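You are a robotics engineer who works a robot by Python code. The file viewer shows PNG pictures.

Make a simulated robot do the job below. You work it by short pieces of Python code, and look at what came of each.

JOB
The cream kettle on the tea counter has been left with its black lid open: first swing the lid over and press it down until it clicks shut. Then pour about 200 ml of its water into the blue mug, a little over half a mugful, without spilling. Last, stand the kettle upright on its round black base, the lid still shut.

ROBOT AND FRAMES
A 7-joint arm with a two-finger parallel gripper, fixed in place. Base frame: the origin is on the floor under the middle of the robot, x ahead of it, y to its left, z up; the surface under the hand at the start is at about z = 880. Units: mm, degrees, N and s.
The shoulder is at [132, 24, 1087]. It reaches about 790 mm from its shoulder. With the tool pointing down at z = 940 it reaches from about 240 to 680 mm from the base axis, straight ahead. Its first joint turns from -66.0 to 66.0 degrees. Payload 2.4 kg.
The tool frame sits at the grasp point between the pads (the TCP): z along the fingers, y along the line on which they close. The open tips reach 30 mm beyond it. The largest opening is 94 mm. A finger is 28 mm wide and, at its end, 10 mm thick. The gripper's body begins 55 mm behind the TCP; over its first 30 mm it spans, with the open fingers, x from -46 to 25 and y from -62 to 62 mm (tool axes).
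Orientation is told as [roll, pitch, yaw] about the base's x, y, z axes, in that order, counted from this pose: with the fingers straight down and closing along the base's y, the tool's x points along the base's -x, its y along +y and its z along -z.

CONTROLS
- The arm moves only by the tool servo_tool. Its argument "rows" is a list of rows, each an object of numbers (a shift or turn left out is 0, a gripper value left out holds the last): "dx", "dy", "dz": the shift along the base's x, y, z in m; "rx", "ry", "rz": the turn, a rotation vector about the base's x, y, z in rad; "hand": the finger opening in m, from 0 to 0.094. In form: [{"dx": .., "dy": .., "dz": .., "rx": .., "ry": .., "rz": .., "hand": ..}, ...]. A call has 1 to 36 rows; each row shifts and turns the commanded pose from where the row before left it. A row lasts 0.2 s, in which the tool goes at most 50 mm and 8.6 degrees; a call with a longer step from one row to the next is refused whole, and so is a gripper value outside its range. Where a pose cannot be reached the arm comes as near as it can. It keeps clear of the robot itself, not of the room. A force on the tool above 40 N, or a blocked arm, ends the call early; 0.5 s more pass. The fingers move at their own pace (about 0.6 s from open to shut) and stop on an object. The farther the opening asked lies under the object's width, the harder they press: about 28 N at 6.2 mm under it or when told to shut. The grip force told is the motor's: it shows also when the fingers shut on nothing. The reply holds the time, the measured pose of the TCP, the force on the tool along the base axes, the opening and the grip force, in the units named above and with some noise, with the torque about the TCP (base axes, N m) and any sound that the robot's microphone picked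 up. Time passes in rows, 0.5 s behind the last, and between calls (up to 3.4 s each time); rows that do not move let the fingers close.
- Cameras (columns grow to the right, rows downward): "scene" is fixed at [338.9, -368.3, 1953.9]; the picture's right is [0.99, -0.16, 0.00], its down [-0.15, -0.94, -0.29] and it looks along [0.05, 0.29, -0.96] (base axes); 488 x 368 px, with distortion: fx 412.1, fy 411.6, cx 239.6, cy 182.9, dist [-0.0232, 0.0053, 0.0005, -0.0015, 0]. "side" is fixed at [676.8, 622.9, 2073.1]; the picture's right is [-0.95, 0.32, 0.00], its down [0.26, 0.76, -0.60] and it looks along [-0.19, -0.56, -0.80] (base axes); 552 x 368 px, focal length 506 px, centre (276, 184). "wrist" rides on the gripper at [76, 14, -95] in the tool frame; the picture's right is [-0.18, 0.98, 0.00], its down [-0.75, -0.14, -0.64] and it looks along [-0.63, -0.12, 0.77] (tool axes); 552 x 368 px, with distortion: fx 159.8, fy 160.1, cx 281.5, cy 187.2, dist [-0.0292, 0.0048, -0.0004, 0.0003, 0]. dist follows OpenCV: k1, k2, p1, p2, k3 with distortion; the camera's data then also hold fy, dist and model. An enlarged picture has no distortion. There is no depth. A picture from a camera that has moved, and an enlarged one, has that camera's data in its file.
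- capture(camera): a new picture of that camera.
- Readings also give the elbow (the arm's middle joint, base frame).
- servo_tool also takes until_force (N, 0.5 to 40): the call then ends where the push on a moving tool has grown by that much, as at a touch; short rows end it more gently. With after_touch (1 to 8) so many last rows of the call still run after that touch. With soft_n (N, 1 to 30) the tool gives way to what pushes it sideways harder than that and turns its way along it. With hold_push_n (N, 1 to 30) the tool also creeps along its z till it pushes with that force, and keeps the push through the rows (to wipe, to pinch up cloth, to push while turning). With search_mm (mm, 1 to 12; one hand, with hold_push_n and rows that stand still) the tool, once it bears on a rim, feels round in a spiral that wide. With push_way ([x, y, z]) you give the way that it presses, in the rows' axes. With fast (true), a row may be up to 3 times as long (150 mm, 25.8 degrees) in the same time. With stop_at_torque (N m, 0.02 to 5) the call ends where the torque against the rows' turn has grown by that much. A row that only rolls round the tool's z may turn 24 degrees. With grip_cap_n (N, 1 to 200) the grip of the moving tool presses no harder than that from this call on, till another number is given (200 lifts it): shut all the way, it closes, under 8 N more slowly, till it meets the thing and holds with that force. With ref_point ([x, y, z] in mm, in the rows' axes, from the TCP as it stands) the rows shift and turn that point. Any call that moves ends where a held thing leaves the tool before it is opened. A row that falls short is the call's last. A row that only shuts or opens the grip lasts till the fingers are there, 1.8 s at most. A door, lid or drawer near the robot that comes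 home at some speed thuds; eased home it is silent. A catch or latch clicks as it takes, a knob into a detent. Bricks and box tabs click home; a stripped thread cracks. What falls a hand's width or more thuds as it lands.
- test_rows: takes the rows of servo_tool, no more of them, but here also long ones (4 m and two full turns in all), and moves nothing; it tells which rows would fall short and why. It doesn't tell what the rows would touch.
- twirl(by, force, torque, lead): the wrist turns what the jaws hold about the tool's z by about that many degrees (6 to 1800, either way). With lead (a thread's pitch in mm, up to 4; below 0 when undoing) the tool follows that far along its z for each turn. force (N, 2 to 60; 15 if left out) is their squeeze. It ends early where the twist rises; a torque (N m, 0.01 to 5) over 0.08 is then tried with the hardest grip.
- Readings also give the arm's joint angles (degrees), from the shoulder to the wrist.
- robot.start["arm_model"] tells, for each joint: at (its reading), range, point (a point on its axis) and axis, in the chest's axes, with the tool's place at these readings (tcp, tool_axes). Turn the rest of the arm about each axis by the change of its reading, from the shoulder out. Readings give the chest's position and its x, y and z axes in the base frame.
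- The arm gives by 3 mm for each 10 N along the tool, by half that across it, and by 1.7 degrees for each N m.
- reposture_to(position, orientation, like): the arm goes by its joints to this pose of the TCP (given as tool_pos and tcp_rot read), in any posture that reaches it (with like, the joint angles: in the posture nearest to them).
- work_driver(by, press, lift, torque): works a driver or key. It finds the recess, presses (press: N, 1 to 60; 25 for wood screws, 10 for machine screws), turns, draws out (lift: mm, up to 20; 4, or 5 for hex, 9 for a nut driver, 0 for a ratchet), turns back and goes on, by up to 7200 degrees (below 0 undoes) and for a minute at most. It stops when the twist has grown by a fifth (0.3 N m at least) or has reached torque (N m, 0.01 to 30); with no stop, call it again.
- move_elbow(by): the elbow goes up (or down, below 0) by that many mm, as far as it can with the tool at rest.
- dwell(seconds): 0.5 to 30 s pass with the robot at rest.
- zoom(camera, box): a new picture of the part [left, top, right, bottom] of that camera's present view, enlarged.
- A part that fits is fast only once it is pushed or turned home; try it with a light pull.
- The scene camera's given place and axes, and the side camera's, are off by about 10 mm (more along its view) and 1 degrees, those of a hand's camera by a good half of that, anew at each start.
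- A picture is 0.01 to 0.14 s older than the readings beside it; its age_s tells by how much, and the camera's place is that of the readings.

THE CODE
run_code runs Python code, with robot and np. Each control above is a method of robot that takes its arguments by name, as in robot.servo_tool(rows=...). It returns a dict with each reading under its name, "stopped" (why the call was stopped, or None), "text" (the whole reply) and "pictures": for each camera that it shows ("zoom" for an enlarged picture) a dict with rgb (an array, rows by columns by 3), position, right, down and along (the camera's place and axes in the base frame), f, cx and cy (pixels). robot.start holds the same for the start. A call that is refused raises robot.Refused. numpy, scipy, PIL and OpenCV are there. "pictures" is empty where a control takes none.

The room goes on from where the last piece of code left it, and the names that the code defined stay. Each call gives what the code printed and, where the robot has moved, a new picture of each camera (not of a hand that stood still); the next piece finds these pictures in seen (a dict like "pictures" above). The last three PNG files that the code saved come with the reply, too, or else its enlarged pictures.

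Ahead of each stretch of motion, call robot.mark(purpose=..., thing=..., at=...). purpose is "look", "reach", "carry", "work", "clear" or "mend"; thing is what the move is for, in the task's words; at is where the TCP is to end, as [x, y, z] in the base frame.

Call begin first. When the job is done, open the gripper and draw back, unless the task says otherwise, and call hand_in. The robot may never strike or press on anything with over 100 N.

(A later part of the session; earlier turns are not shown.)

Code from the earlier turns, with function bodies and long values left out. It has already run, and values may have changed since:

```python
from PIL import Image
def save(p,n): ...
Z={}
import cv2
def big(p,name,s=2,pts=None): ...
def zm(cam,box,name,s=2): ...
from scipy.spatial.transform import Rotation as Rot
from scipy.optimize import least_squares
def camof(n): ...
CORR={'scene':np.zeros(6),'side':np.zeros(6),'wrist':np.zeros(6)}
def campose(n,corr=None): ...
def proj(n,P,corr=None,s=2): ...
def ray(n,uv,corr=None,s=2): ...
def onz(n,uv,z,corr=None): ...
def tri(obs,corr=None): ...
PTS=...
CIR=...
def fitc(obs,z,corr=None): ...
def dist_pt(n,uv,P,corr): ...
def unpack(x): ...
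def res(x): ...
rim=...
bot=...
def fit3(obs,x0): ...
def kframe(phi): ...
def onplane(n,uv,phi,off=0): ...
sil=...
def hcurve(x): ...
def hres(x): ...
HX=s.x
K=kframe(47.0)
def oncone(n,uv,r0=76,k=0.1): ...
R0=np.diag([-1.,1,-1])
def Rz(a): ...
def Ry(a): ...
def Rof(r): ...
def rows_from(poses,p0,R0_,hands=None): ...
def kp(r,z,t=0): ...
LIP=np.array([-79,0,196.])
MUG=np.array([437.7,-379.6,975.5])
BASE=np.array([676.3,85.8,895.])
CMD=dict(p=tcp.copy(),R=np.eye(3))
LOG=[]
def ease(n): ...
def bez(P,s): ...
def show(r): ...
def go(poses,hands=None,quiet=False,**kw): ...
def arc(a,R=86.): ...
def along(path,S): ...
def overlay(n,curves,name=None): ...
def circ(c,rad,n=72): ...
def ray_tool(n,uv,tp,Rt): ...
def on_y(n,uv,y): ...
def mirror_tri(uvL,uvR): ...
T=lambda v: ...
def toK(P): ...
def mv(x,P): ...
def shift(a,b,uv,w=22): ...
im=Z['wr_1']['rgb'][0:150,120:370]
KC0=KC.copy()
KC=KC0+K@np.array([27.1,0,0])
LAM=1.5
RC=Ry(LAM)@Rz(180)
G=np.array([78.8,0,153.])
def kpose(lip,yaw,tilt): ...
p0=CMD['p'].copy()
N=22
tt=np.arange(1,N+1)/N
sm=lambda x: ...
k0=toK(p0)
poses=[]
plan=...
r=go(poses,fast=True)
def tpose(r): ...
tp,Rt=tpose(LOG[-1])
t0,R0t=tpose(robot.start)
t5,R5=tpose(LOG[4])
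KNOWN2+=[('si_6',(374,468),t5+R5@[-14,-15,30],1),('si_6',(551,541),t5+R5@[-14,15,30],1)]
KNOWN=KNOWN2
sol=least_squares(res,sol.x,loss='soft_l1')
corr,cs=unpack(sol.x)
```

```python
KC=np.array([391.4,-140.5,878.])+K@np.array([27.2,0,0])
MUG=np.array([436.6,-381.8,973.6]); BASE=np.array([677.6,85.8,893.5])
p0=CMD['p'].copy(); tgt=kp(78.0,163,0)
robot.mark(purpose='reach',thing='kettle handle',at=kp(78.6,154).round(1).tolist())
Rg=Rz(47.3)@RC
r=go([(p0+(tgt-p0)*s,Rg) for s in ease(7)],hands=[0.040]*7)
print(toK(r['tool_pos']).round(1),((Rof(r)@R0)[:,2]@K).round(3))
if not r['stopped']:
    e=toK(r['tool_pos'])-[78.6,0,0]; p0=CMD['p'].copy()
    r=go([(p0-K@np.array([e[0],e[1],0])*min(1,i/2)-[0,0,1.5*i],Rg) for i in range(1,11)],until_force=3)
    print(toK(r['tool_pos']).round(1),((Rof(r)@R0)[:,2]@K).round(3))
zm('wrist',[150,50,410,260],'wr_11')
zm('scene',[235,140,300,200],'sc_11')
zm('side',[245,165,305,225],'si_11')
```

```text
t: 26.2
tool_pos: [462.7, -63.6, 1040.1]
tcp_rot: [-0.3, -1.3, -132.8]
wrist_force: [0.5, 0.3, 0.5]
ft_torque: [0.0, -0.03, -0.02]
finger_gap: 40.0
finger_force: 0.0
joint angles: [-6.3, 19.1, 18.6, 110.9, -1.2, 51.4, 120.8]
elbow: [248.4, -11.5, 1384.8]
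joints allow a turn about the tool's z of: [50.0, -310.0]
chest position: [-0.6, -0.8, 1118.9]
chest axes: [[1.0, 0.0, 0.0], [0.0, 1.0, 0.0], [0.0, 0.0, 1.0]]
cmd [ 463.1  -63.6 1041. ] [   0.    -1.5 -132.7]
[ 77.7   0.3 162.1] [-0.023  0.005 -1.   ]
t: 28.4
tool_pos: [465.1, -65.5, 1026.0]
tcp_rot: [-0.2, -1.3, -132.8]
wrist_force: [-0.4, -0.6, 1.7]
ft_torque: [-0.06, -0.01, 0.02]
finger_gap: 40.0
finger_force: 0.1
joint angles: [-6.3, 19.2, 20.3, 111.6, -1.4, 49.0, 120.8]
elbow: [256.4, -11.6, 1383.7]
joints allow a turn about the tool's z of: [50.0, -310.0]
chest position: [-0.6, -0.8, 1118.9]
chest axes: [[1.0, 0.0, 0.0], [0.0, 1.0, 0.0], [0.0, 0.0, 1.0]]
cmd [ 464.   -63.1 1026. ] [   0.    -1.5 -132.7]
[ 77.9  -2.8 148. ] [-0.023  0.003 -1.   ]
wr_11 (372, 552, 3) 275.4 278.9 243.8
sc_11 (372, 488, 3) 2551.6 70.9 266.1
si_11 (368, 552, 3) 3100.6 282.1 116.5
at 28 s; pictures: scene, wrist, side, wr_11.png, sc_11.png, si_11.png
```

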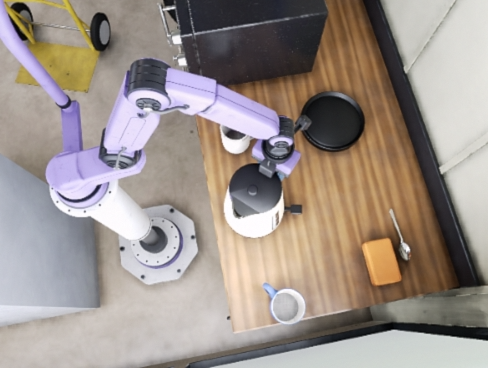

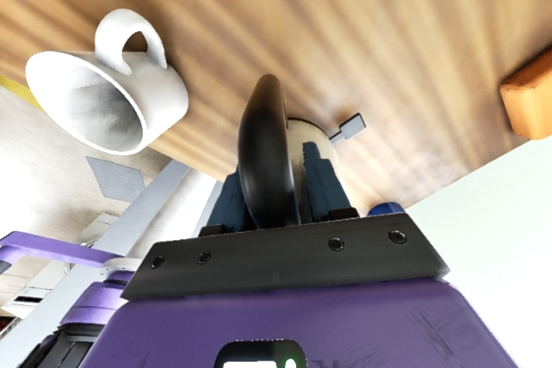

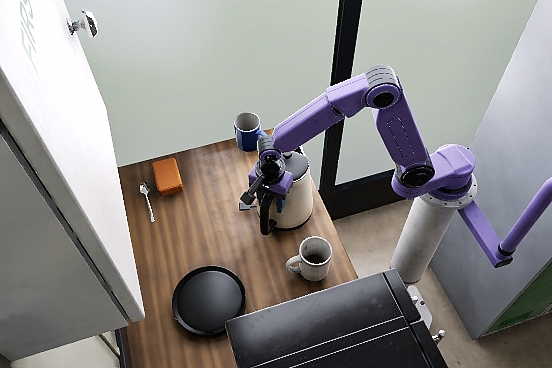

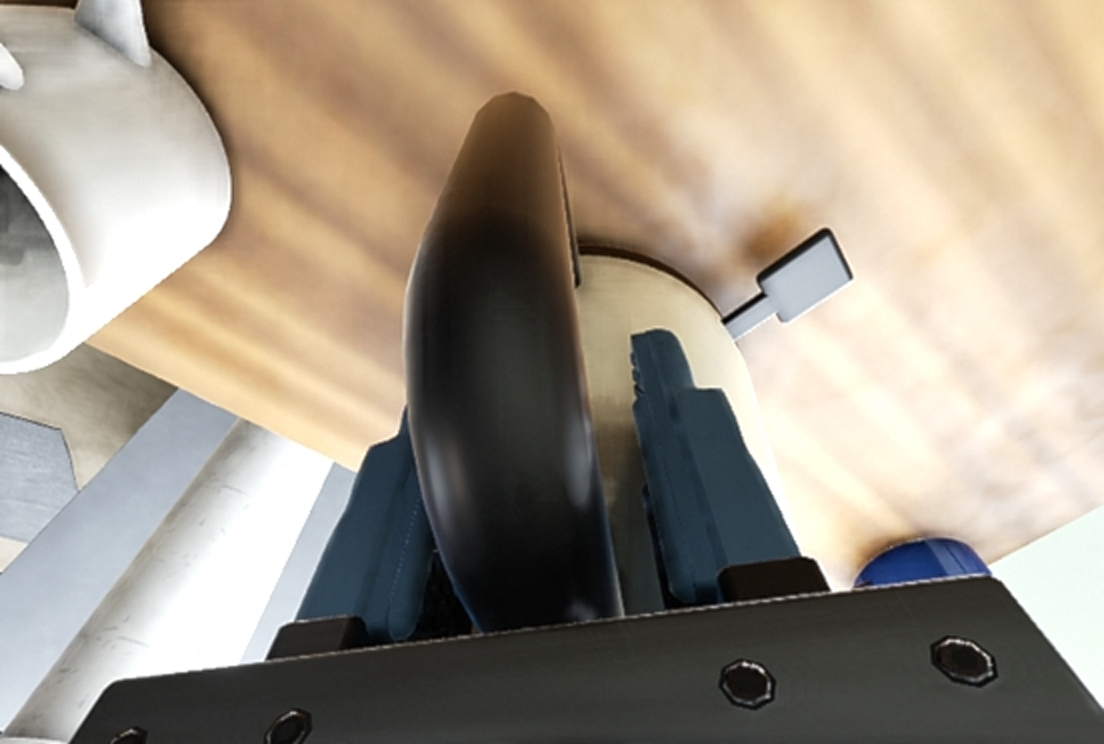

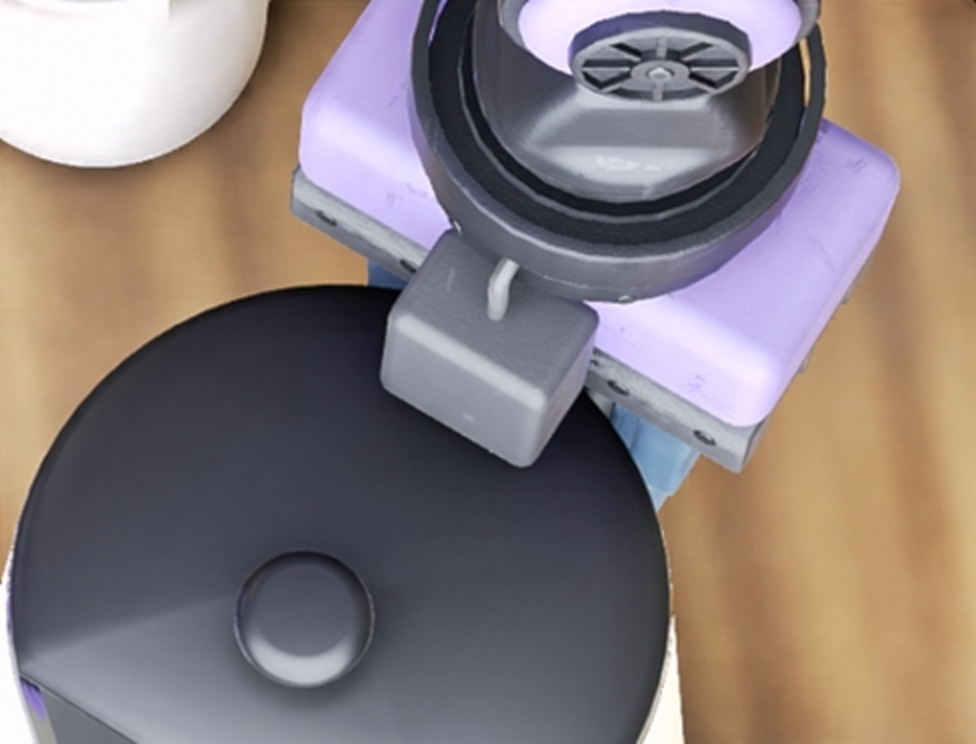

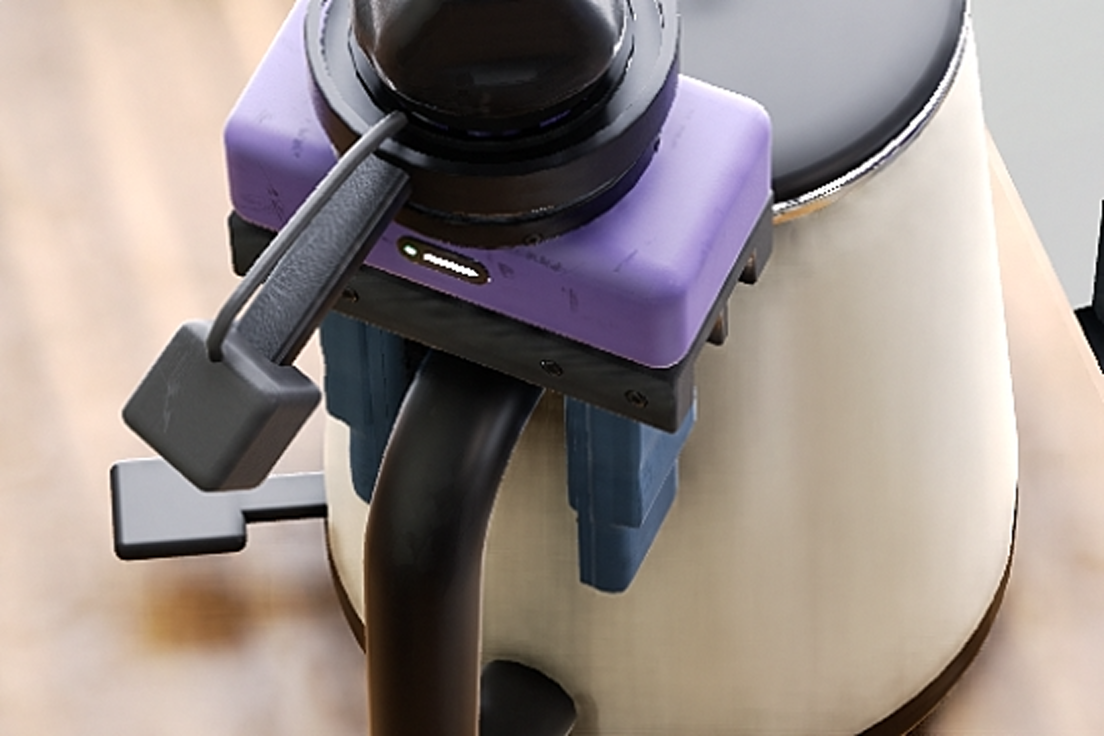

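```python
RS=[ray(n,uv) for n,uvs in sil for uv in uvs if uv!=(513,550)]
KCs=KC.copy(); KC=np.array([391.4,-140.5,878.])
s=least_squares(hres,HX); HX=s.x; print(HX.round(1)); 
LEV=[toK(tri(PTS[k])[0]) for k in ('sw1','sw2','sw3')]; print(np.round(LEV,1),toK(tri(PTS['spout'])[0]).round(1))
KC=KCs
tp,Rt=tpose(LOG[-1])
sil2=[(403,350),(410,280),(440,195),(470,120),(510,92),(548,112),(563,200),(575,290),(583,360),(598,460),(615,580),(418,470),(445,560),(475,620)]
RS2=[ray('wr_11',uv) for uv in sil2]
def hres2(x):
    C=hcurve(HX); C3=np.array([kp(a+x[0],b+x[2],x[1]) for a,b in C]); r=[]
    for o,d in RS2:
        v=C3-o; r.append(np.linalg.norm(v-np.outer(v@d,d),axis=1).min()-x[3])
    return np.r_[r,x[2]*.3]
s=least_squares(hres2,[0,0,0,11.3]); print(s.x.round(1),s.fun.round(1))
print('lever',toK(onz('wr_11',(829,228),903.5)).round(1),toK(onz('wr_11',(853,279),903.5)).round(1))
print('knob',toK(onz('sc_11',(304,618),1100)).round(1),toK(onz('sc_10',(417,428),1100)).round(1))
o,d=ray('sc_11',(526,467)); oo=(o-tp)@Rt; dd=d@Rt; print('box corner',[(oo+dd*(z-oo[2])/dd[2]).round(1) for z in (-55,-58,-61)])
o,d=ray('si_6',(455,367)); oo=(o-t5)@R5; dd=d@R5; print('box corner',[(oo+dd*(z-oo[2])/dd[2]).round(1) for z in (-55,-58,-61)])
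AM=robot.start['arm_model']
def fk(q):
    R=np.eye(3); t=np.zeros(3)
    for i in range(7):
        Ri=Rot.from_rotvec(np.radians(q[i]-AM['at'][i])*np.array(AM['axis'][i])).as_matrix(); p=np.array(AM['point'][i]); t=t+R@(p-Ri@p); R=R@Ri
    return R@np.array(AM['tcp'])+t+[-0.6,-0.8,1118.9],R
for r in LOG: print(toK(fk(r['joint angles'])[0]).round(1),toK(r['tool_pos']).round(1))
```

```text
[ 47.  120.8 187.1 126.1  54.9 178.6  36.5  38.8  16.9  10.8  11.9]
[[  71.8 -103.5   25.5]
 [  52.1 -114.9   25.6]
 [  57.7  -78.7   24.4]] [-79.2   2.4 196.2]
[ 1.1  0.6 -0.8 11.2] [ 0.1 -0.1 -0.3  0.5 -0.4  0.1 -1.2 -2.2  1.3  1.3  0.9  0.   0.1 -0.
 -0.3]
lever [  73.6 -102.1   25.5] [  52.6 -113.9   25.5]
knob [-13.2  -0.  222. ] [-13.   0. 222.]
box corner [array([-42.6,  13.3, -55. ]), array([-43.6,  13.7, -58. ]), array([-44.6,  14. , -61. ])]
box corner [array([-41.5,  13.8, -55. ]), array([-43.3,  14.6, -58. ]), array([-45. ,  15.5, -61. ])]
[ 6.540e+01 -2.000e-01  3.196e+02] [ 66.4   0.4 321. ]
[-32.4  -0.8 256.7] [-32.3   0.3 256. ]
[-33.8  -0.5 237.4] [-32.4   0.9 239. ]
[ 93.5  -0.8 142.9] [ 95.  -1. 145.]
[ 94.2  -1.2 143.1] [ 95.5  -1.2 143.7]
[ 85.7  -1.1 141. ] [ 87.4  -0.2 141.8]
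[ 86.2  -0.9 141. ] [ 87.4  -0.2 141.8]
[ 85.1  -1.3 166.3] [ 86.5  -1.7 167. ]
[113.9  -1.3 141.7] [113.7  -2.  143.6]
[ 84.3  -1.7 238.8] [ 86.   -0.8 239. ]
[ 77.   -0.2 160. ] [ 77.7   0.3 162.1]
[ 76.8  -1.9 147.1] [ 77.9  -2.8 148. ]
at 28 s; pictures: none, as the robot has not moved
```

```python
def tang(n,uv,c):
    o,d=ray(n,uv); ts=np.arange(100,1600,.5); P=o+np.outer(ts,d); rr=np.hypot(P[:,0]-c[0],P[:,1]-c[1]); i=np.argmin(rr+0.105*P[:,2]); return round(P[i,2]-878,1),round(rr[i],1)
for n,uvs in (('si_11',[(1017,450),(1004,300),(990,150),(977,50)]),('si_10',[(877,480),(868,380),(859,295),(531,480),(545,395),(560,330)])):
    print(n,[tang(n,uv,KC) for uv in uvs])
print([tang('si_h',uv,[391.4,-140.5]) for uv in [(378,300),(391,200),(404,100),(416,10)]])
print([tang('wr_k',uv,[391.4,-140.5]) for uv in [(760,438),(700,463)]],[tang('wr_h',uv,[391.4,-140.5]) for uv in [(600,361),(500,409),(440,436),(260,522)]])
```

```text
si_11 [(np.float64(25.2), np.float64(78.0)), (np.float64(84.2), np.float64(72.1)), (np.float64(138.9), np.float64(66.4)), (np.float64(173.3), np.float64(62.1))]
si_10 [(np.float64(17.4), np.float64(78.6)), (np.float64(95.3), np.float64(70.7)), (np.float64(156.4), np.float64(63.9)), (np.float64(13.8), np.float64(78.9)), (np.float64(81.2), np.float64(70.1)), (np.float64(129.4), np.float64(62.1))]
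[(np.float64(24.7), np.float64(78.1)), (np.float64(70.4), np.float64(73.2)), (np.float64(114.1), np.float64(68.6)), (np.float64(151.1), np.float64(64.6))]
[(np.float64(94.8), np.float64(72.4)), (np.float64(137.3), np.float64(66.2))] [(np.float64(43.1), np.float64(77.3)), (np.float64(83.5), np.float64(72.8)), (np.float64(104.1), np.float64(70.2)), (np.float64(158.2), np.float64(64.2))]
at 28 s; pictures: none, as the robot has not moved
```

```python
p0=CMD['p'].copy()
d1=K@np.array([0,1.8,0.]); d2=K@np.array([0,2.0,-1.8])
r=go([(p0+d1,Rg),(p0+d2,Rg),(p0+d2,Rg),(p0+d2,Rg)])
print(toK(r['tool_pos']).round(1),toK(fk(r['joint angles'])[0]).round(1))
print('F',(np.array(r['mean force'])@K).round(2),(np.array(r['wrist_force'])@K).round(2),'T',(np.array(r['ft_torque'])@K).round(3))
zm('wrist',[150,50,410,260],'wr_12')
zm('scene',[235,140,300,200],'sc_12')
zm('side',[245,165,305,225],'si_12')
```

```text
t: 29.3
tool_pos: [463.7, -63.4, 1025.0]
tcp_rot: [-0.1, -1.3, -132.7]
wrist_force: [1.5, -2.2, 5.8]
mean force: [0.9, -1.58, 6.21]
ft_torque: [-0.04, 0.13, 0.04]
finger_gap: 40.0
finger_force: 0.0
joint angles: [-6.5, 19.2, 20.3, 111.8, -1.5, 48.7, 121.0]
elbow: [256.4, -11.6, 1383.7]
joints allow a turn about the tool's z of: [50.0, -310.0]
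chest position: [-0.6, -0.8, 1118.9]
chest axes: [[1.0, 0.0, 0.0], [0.0, 1.0, 0.0], [0.0, 0.0, 1.0]]
cmd [ 462.5  -61.7 1024.2] [   0.    -1.5 -132.7]
[ 78.5  -0.3 147. ] [ 77.8  -0.9 146.3]
F [-0.54 -1.74  6.21] [-0.59 -2.6   5.8 ] T [0.068 0.118 0.04 ]
wr_12 (372, 552, 3) 275.4 278.9 243.8
sc_12 (372, 488, 3) 2551.6 70.9 266.1
si_12 (368, 552, 3) 3100.6 282.1 116.5
at 29 s; pictures: scene, wrist, side, wr_12.png, sc_12.png, si_12.png
```

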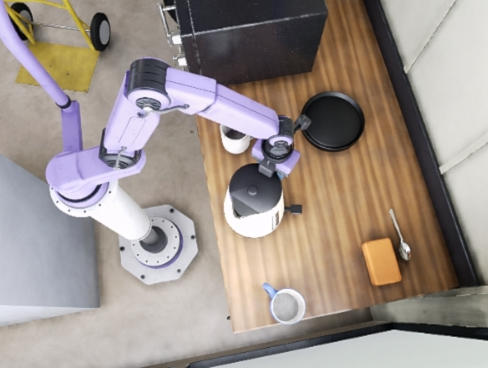

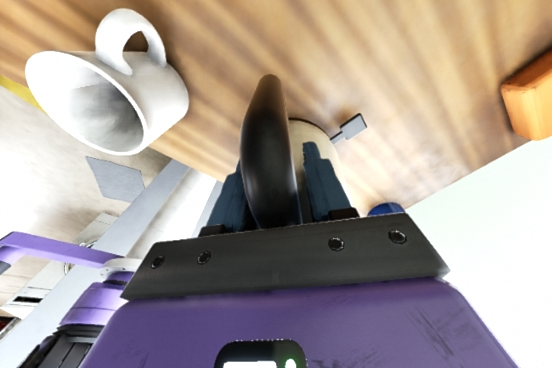

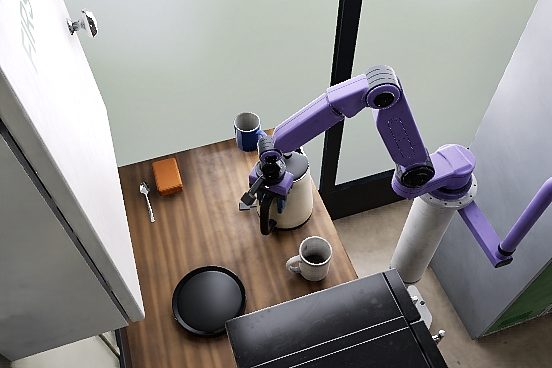

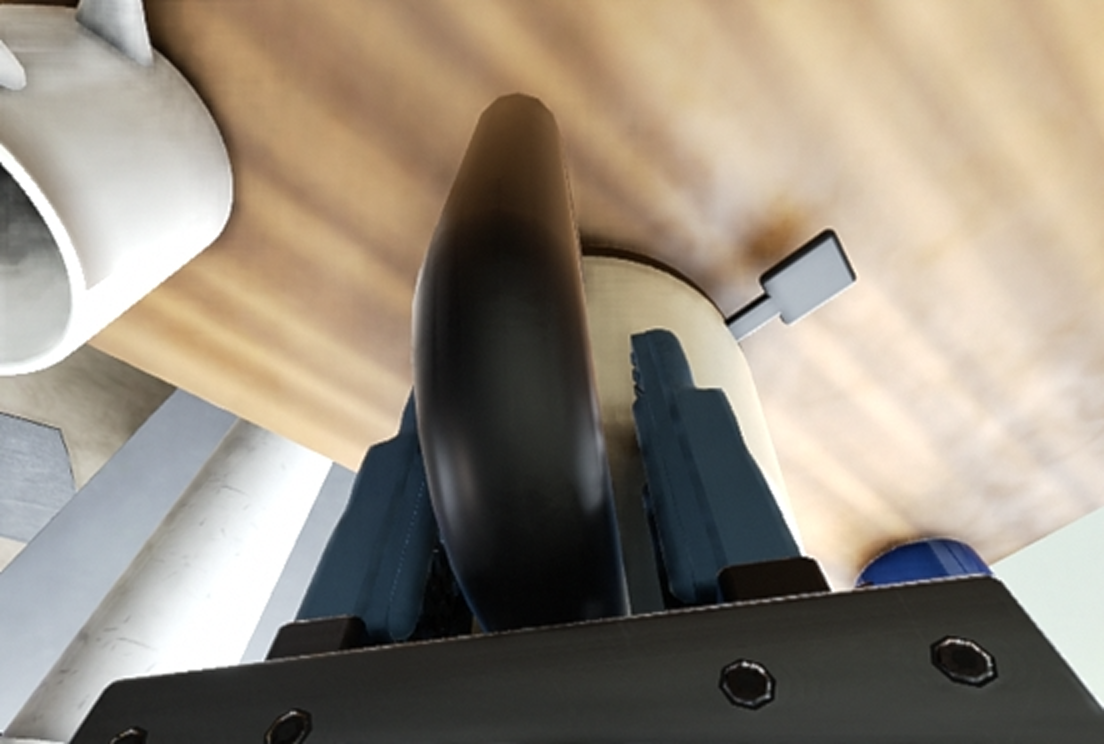

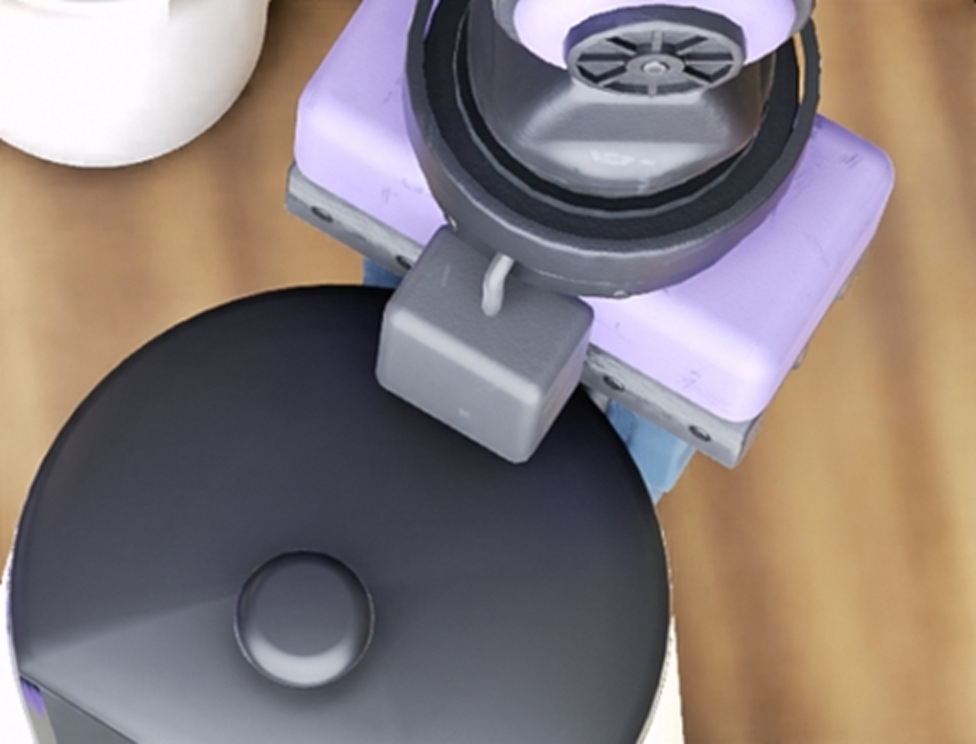

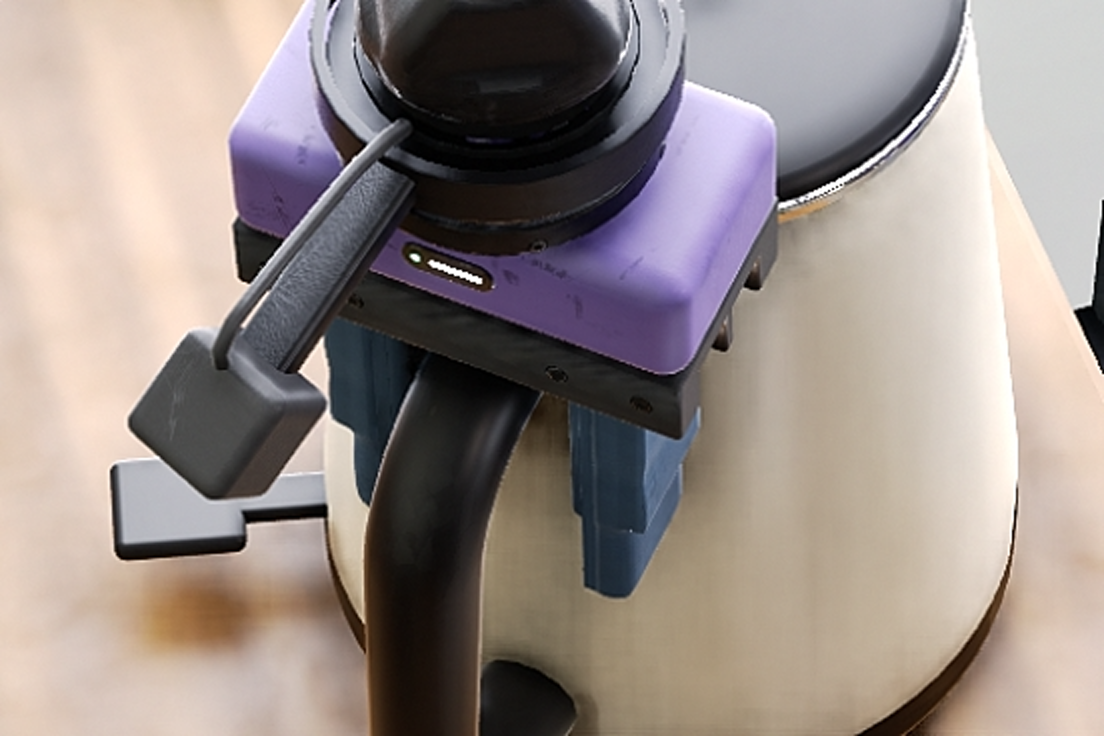

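```python
r=go([(CMD['p'],CMD['R'])],hands=[0.0]); RG=r
print('F',(np.array(r['wrist_force'])@K).round(2),'T',(np.array(r['ft_torque'])@K).round(3))
zm('wrist',[200,55,400,215],'wr_ref')
tgt=CMD['p']+[0,0,30]
robot.mark(purpose='carry',thing='kettle',at=tgt.round(1).tolist())
p0=CMD['p'].copy()
r=go([(p0+(tgt-p0)*s,CMD['R']) for s in ease(8)]+[(tgt,CMD['R'])]*2)
print(toK(r['tool_pos']).round(1),((Rof(r)@R0)[:,2]@K).round(3))
print('F',(np.array(r['mean force'])@K).round(2),'T',(np.array(r['ft_torque'])@K).round(3))
zm('wrist',[200,55,400,215],'wr_13')
zm('side',[225,115,315,245],'si_13')
```

```text
t: 30.1
tool_pos: [463.7, -63.4, 1024.9]
tcp_rot: [0.0, -1.6, -132.7]
wrist_force: [0.7, -1.9, 7.5]
mean force: [0.96, -1.93, 6.52]
ft_torque: [-0.05, 0.14, 0.04]
finger_gap: 28.3
finger_force: 27.9
joint angles: [-6.6, 19.2, 20.3, 111.8, -1.7, 48.7, 121.2]
elbow: [255.5, -13.1, 1385.6]
joints allow a turn about the tool's z of: [50.0, -310.0]
chest position: [-0.7, -0.8, 1118.9]
chest axes: [[1.0, 0.0, 0.0001], [0.0, 1.0, 0.0], [-0.0001, 0.0, 1.0]]
cmd [ 462.5  -61.7 1024.2] [   0.    -1.5 -132.7]
F [-0.91 -1.81  7.5 ] T [0.068 0.132 0.04 ]
wr_ref (372, 552, 3) 362.7 232.3 308.1
t: 32.3
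tool_pos: [463.7, -62.4, 1053.5]
tcp_rot: [-0.1, -1.3, -132.9]
wrist_force: [-0.1, -0.2, -15.0]
mean force: [0.41, -0.15, -13.36]
ft_torque: [0.6, -0.56, 0.01]
finger_gap: 28.3
finger_force: 28.0
joint angles: [-6.5, 19.1, 17.1, 109.6, -1.2, 54.1, 121.0]
elbow: [239.1, -11.7, 1388.2]
joints allow a turn about the tool's z of: [50.0, -310.0]
chest position: [-0.5, -0.8, 1118.9]
chest axes: [[1.0, 0.0, -0.0001], [0.0, 1.0, 0.0], [0.0001, 0.0, 1.0]]
cmd [ 462.5  -61.7 1054.2] [   0.    -1.5 -132.7]
[ 79.2   0.4 175.5] [-0.023  0.002 -1.   ]
F [  0.17  -0.4  -13.36] T [-0.    -0.821  0.01 ]
wr_13 (372, 552, 3) 362.7 232.3 308.1
si_13 (368, 552, 3) 1431.1 293.0 195.3
at 32 s; pictures: scene, wrist, side, wr_ref.png, wr_13.png, si_13.png
```

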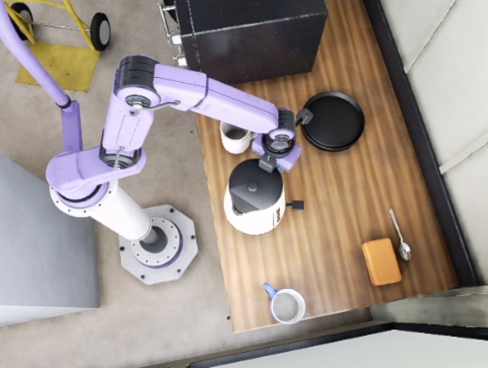

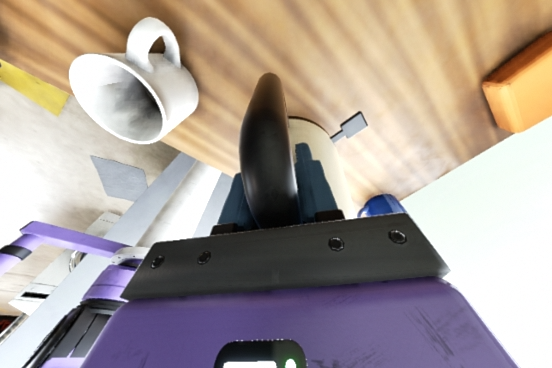

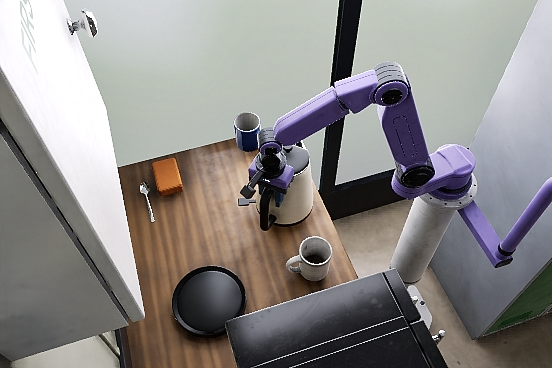

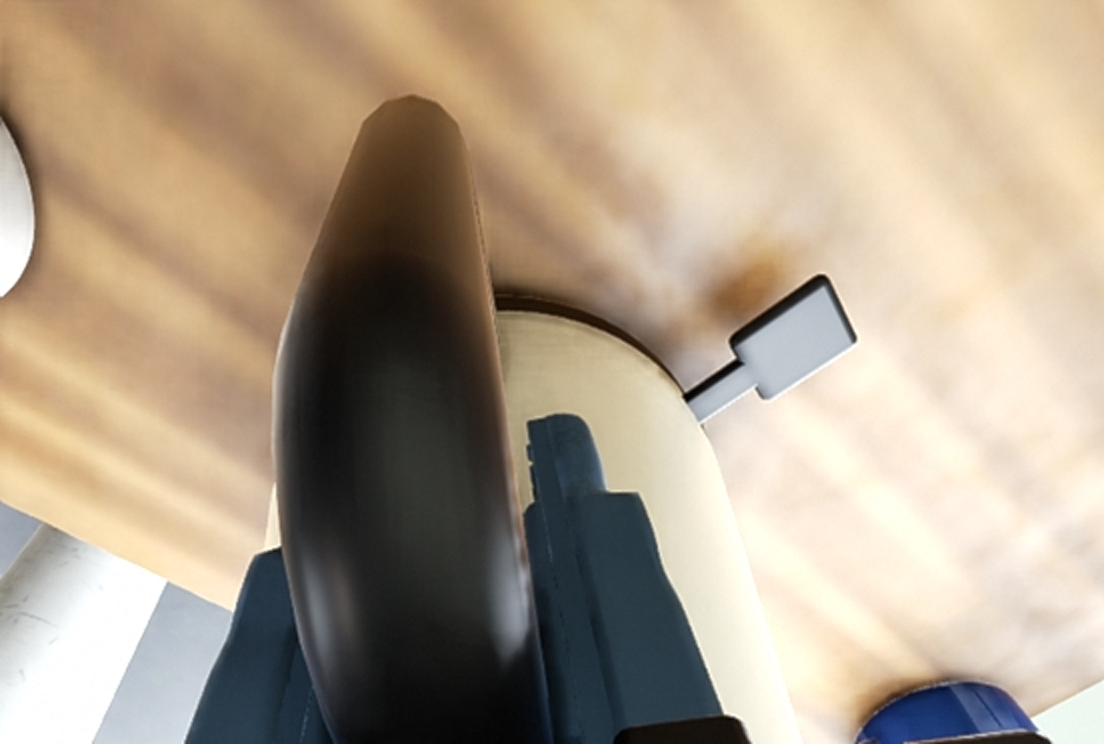

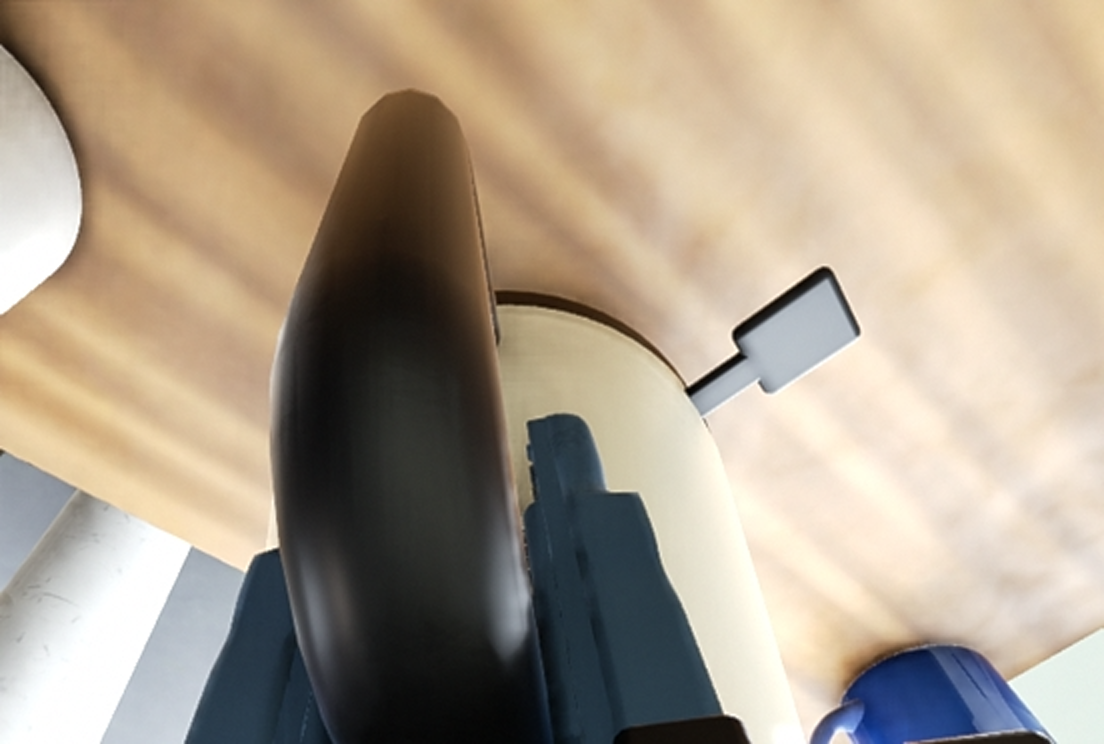

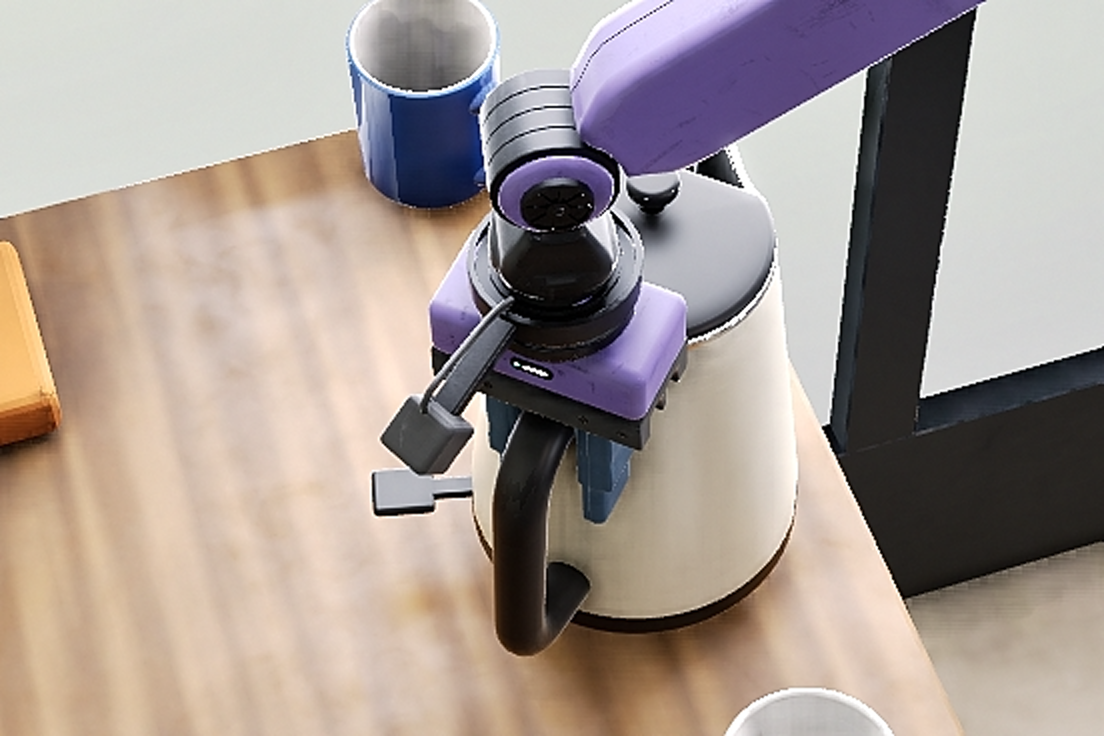

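```python
# in-hand pose from the hand camera
tg,Rtg=tpose(RG)
FE={'l1':((824,274),25.5),'l2':((858,341),25.5),'l3':((730,343),25.0),'hb':((413,95),62.)}
FP={k:toK(onz('wr_ref',uv,878+z)) for k,(uv,z) in FE.items()}; print(FP)
RK0=Rtg.T@K; PK0=Rtg.T@(KC-tg)     # kettle frame in the tool frame, as gripped
PIV=np.array([79,0,181.])
def inhand(x): 
    Rr=Ry(-x[0]); return RK0@Rr, PK0+RK0@(PIV-Rr@PIV+[x[1],0,x[2]])
def fit_inhand(n,obs,r,w=0.3):
    tp,Rt=tpose(r)
    def f(x):
        Rk,Pk=inhand(x); return np.r_[np.concatenate([dist_pt(n,uv,tp+Rt@(Pk+Rk@FP[k]),None) for k,uv in obs.items()]),w*x[1:]]
    s=least_squares(f,[0,0,0]); return s.x,np.abs(s.fun).max()
print(fit_inhand('wr_13',{'l1':(827,266),'l2':(861,333),'l3':(733,335),'hb':(411,89)},LOG[-1]))
# water held against tilt
g=np.mgrid[-80:80:2.,-80:80:2.,20:195:2.].reshape(3,-1).T+1; g=g[np.hypot(g[:,0],g[:,1])<77.5-0.107*g[:,2]]
for lipr in (57,76):
    print(lipr,[(th,int(((g[:,2]*np.cos(np.radians(th))+g[:,0]*np.sin(np.radians(th)))<195*np.cos(np.radians(th))-lipr*np.sin(np.radians(th))).sum()*8/1000)) for th in range(45,91,5)])
cloud=np.vstack([circ([0,0,z],min(79.2,80.7-0.107*z),48) for z in np.linspace(0,204,26)]+[[[-79+(196-z)*0.4,t,z] for z in range(156,197,5) for t in (-8,0,8)],[[a,0,b] for a,b in hcurve(HX)[::8]],LEV,circ([-13,0,222],12,12)])
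def clear(lip,yaw,tilt):
    P=lip+(cloud-LIP)@(Rz(yaw)@Ry(-tilt)).T
    def cyl(c,rad,top): return np.hypot(np.maximum(np.hypot(P[:,0]-c[0],P[:,1]-c[1])-rad,0),np.maximum(P[:,2]-top,0)).min()
    box=np.linalg.norm(np.maximum(np.maximum([658,-378,870]-P,P-[738,-260,925]),0),axis=1).min()
    return dict(table=round(P[:,2].min()-878),mug=round(cyl(MUG,40,974)),mh=round(cyl(MUG+[-33,48,0],20,968)),white=round(cyl([415,80],62,974)),box=round(box),wall=round(P[:,1].min()+522),mw=round(251-P[:,1].max()))
for th,h in ((45,58),(50,45),(55,30),(60,18),(65,14),(70,12),(80,12),(88,12)):
    print(th,clear(MUG+Rz(6)@[10,0,h],6,th))
for yaw in (0,10):
    overlay('si_m',[MUG+Rz(yaw)@[10,0,14]+(cloud-LIP)@(Rz(yaw)@Ry(-70)).T,circ(MUG+[0,0,-42],35)],'o%d'%yaw)
```

```text
{'l1': array([  75.27658443, -102.38236585,   25.5       ]), 'l2': array([  54.27756753, -114.96897756,   25.5       ]), 'l3': array([ 60.20675319, -78.23224616,  25.        ]), 'hb': array([137.66949665,  -2.42941405,  62.        ])}
(array([ 0.08937753, -1.4471582 , -5.23751513]), np.float64(1.778481148285998))
57 [(45, 1723), (50, 1570), (55, 1363), (60, 1132), (65, 910), (70, 706), (75, 517), (80, 347), (85, 202), (90, 93)]
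76 [(45, 1483), (50, 1262), (55, 1014), (60, 777), (65, 567), (70, 383), (75, 229), (80, 108), (85, 26), (90, 0)]
45 {'table': 15, 'mug': 32, 'mh': 74, 'white': 345, 'box': 36, 'wall': 49, 'mw': 533}
50 {'table': 14, 'mug': 29, 'mh': 63, 'white': 345, 'box': 33, 'wall': 49, 'mw': 532}
55 {'table': 13, 'mug': 22, 'mh': 52, 'white': 344, 'box': 30, 'wall': 49, 'mw': 531}
60 {'table': 15, 'mug': 13, 'mh': 44, 'white': 343, 'box': 28, 'wall': 49, 'mw': 531}
65 {'table': 27, 'mug': 12, 'mh': 42, 'white': 344, 'box': 29, 'wall': 49, 'mw': 531}
70 {'table': 40, 'mug': 12, 'mh': 41, 'white': 344, 'box': 26, 'wall': 48, 'mw': 531}
80 {'table': 73, 'mug': 12, 'mh': 41, 'white': 345, 'box': 33, 'wall': 47, 'mw': 531}
88 {'table': 101, 'mug': 12, 'mh': 41, 'white': 346, 'box': 56, 'wall': 45, 'mw': 532}
at 32 s; pictures: o0.png, o10.png
```

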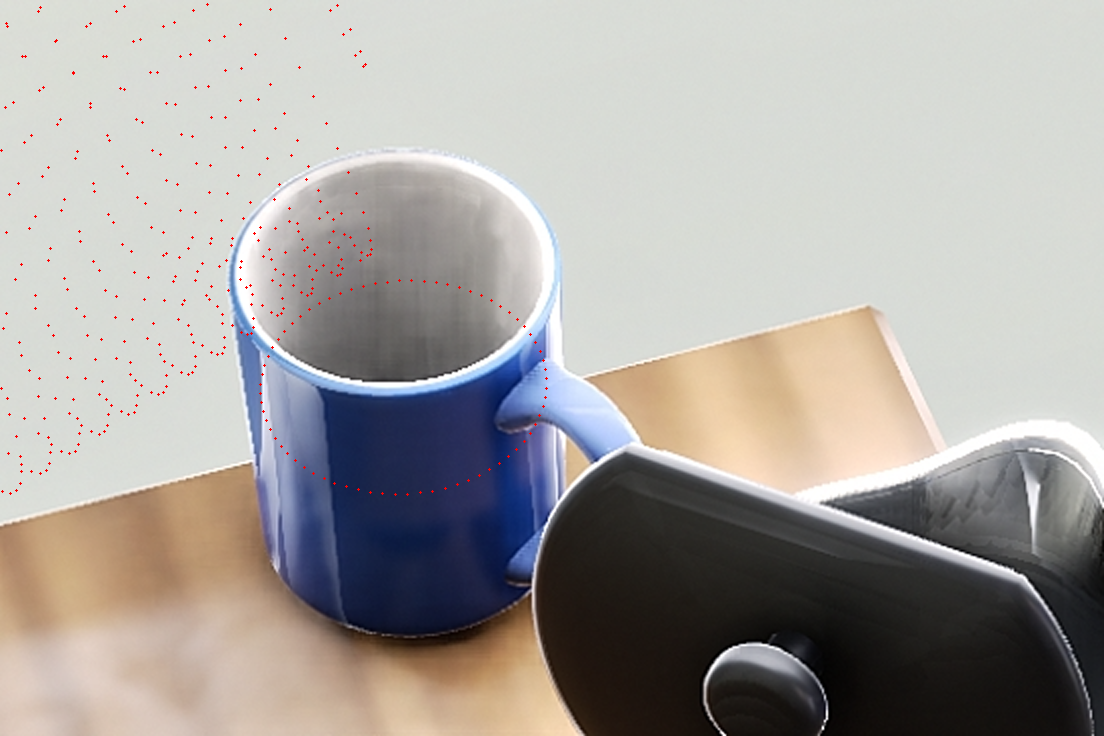

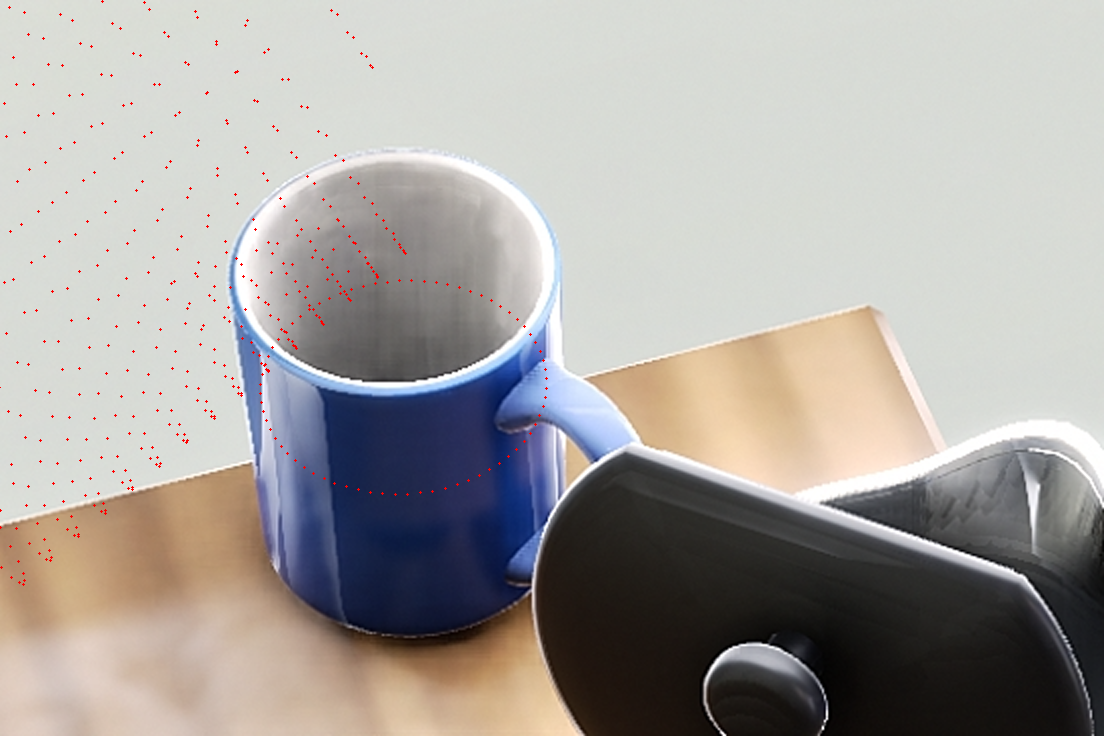

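```python
IH=np.array([0.7,0,0])
def kstate(p,Rhome):
    Rk,Pk=inhand(IH); Rt=Rhome@R0; R=Rt@Rk; lip=np.array(p)+Rt@(Pk+Rk@LIP)
    yaw=np.degrees(np.arctan2(-R[0,1],R[1,1])); v=Rz(-yaw)@R[:,0]; return lip,yaw,np.degrees(np.arctan2(v[2],v[0])),np.degrees(np.arcsin(R[2,1]))
def kpose(lip,yaw,tilt):
    Rk,Pk=inhand(IH); R=Rz(yaw)@Ry(-tilt); Rt=R@Rk.T; return np.array(lip)-Rt@(Pk+Rk@LIP),Rt@R0.T
l0,y0,th0,ro=kstate(CMD['p'],CMD['R']); print(l0,y0,th0,ro)
YAW=8.
l1=MUG+Rz(YAW)@[14,0,62]
pA,_=kpose(l0,y0,th0); pB,_=kpose(l1,YAW,45)
N=24; poses=[]
mj=lambda t: t**3*(10-15*t+6*t*t)
for i,t in enumerate(np.arange(1,N+1)/N):
    s=mj(t); yaw=y0+(YAW-y0)*s; th=th0+(45-th0)*sm(t)
    p=bez([pA,(pA+pB)/2+[35,20,15],pB],s); R=kpose(l0,yaw,th)[1]; poses.append((p,R))
    if i%3==2: print(kstate(p,R)[0].round(),round(th),clear(kstate(p,R)[0],yaw,th))
print(robot.test_rows(rows=rows_from(poses+[kpose(MUG+Rz(YAW)@[10,0,h],YAW,th) for th,h in ((55,30),(65,14),(80,12),(90,12))],CMD['p'],CMD['R']))['text'])
```

```text
[ 354.73882732 -176.89021952 1101.0933478 ] 47.00000045691763 0.799998629194126 0.0005235961173213299
[ 356. -181. 1097.] 3 {'table': 23, 'mug': 146, 'mh': 118, 'white': 56, 'box': 159, 'wall': 325, 'mw': 280}
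[ 364. -199. 1091.] 8 {'table': 18, 'mug': 134, 'mh': 109, 'white': 69, 'box': 133, 'wall': 314, 'mw': 300}
[ 380. -233. 1083.] 15 {'table': 16, 'mug': 103, 'mh': 85, 'white': 107, 'box': 85, 'wall': 275, 'mw': 331}
[ 401. -276. 1075.] 23 {'table': 16, 'mug': 65, 'mh': 63, 'white': 170, 'box': 58, 'wall': 220, 'mw': 381}
[ 421. -321. 1063.] 31 {'table': 17, 'mug': 38, 'mh': 60, 'white': 243, 'box': 39, 'wall': 157, 'mw': 440}
[ 437. -357. 1050.] 38 {'table': 18, 'mug': 33, 'mh': 72, 'white': 303, 'box': 35, 'wall': 96, 'mw': 491}
[ 447. -376. 1040.] 43 {'table': 19, 'mug': 36, 'mh': 79, 'white': 335, 'box': 42, 'wall': 64, 'mw': 520}
[ 450. -380. 1036.] 45 {'table': 19, 'mug': 38, 'mh': 78, 'white': 341, 'box': 38, 'wall': 58, 'mw': 525}
every row is in reach
at 32 s; pictures: scene, wrist, side
```

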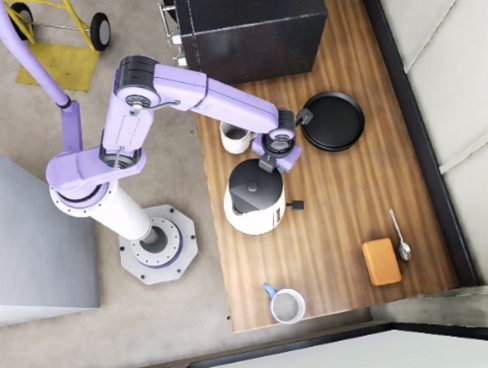

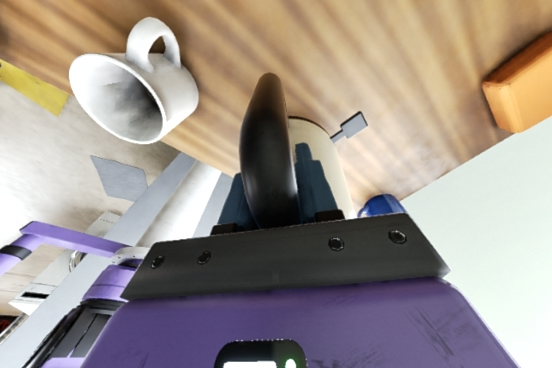

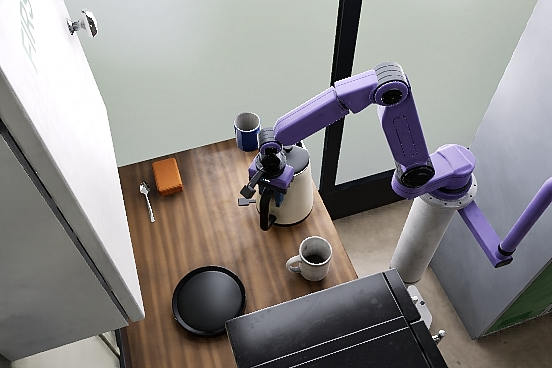

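```python
poses=[]
for t in np.arange(1,N+1)/N:
    s=mj(t); yaw=y0+(YAW-y0)*s; th=th0+(45-th0)*s
    poses.append((bez([pA,(pA+pB)/2+[35,20,28],pB],s),kpose(l0,yaw,th)[1]))
robot.mark(purpose='carry',thing='kettle to the blue mug',at=pB.round(1).tolist())
r=go(poses)
r=robot.dwell(seconds=2.0); LOG.append(r); print(r['mean force'],r['wrist_force'],np.array(r['ft_torque'])@Rz(YAW))
print(kstate(r['tool_pos'],Rof(r)))
zm('wrist',[200,55,400,215],'wr_14')
zm('side',[190,80,290,160],'si_14')
zm('scene',[240,250,400,368],'sc_14')
```

```text
t: 37.5
tool_pos: [595.0, -362.5, 1110.4]
tcp_rot: [0.0, 42.6, -171.6]
wrist_force: [-1.3, -1.2, -14.4]
ft_torque: [0.0, 0.08, -0.03]
finger_gap: 28.3
finger_force: 28.1
joint angles: [20.0, 25.0, 41.4, 68.1, 44.2, 51.3, 104.0]
elbow: [275.9, -195.7, 1321.5]
joints allow a turn about the tool's z of: [60.0, -280.0]
chest position: [-0.4, -0.9, 1118.9]
chest axes: [[1.0, 0.0, -0.0002], [0.0, 1.0, 0.0001], [0.0002, -0.0001, 1.0]]
cmd [ 594.9 -359.9 1112. ] [   0.3   42.7 -171.6]
[0.14, -0.17, -13.66] [-0.1, 0.3, -13.6] [0.00974212 0.06931876 0.01      ]
(array([ 450.77710699, -382.2333832 , 1034.39661125]), np.float64(8.117239218066143), np.float64(44.89984708624861), np.float64(0.13554002990735353))
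wr_14 (372, 552, 3) 362.7 232.3 308.1
si_14 (368, 552, 3) 2325.5 441.6 478.4
sc_14 (372, 488, 3) 1244.9 -1.4 -197.5
at 39 s; pictures: scene, wrist, side, wr_14.png, si_14.png, sc_14.png
```

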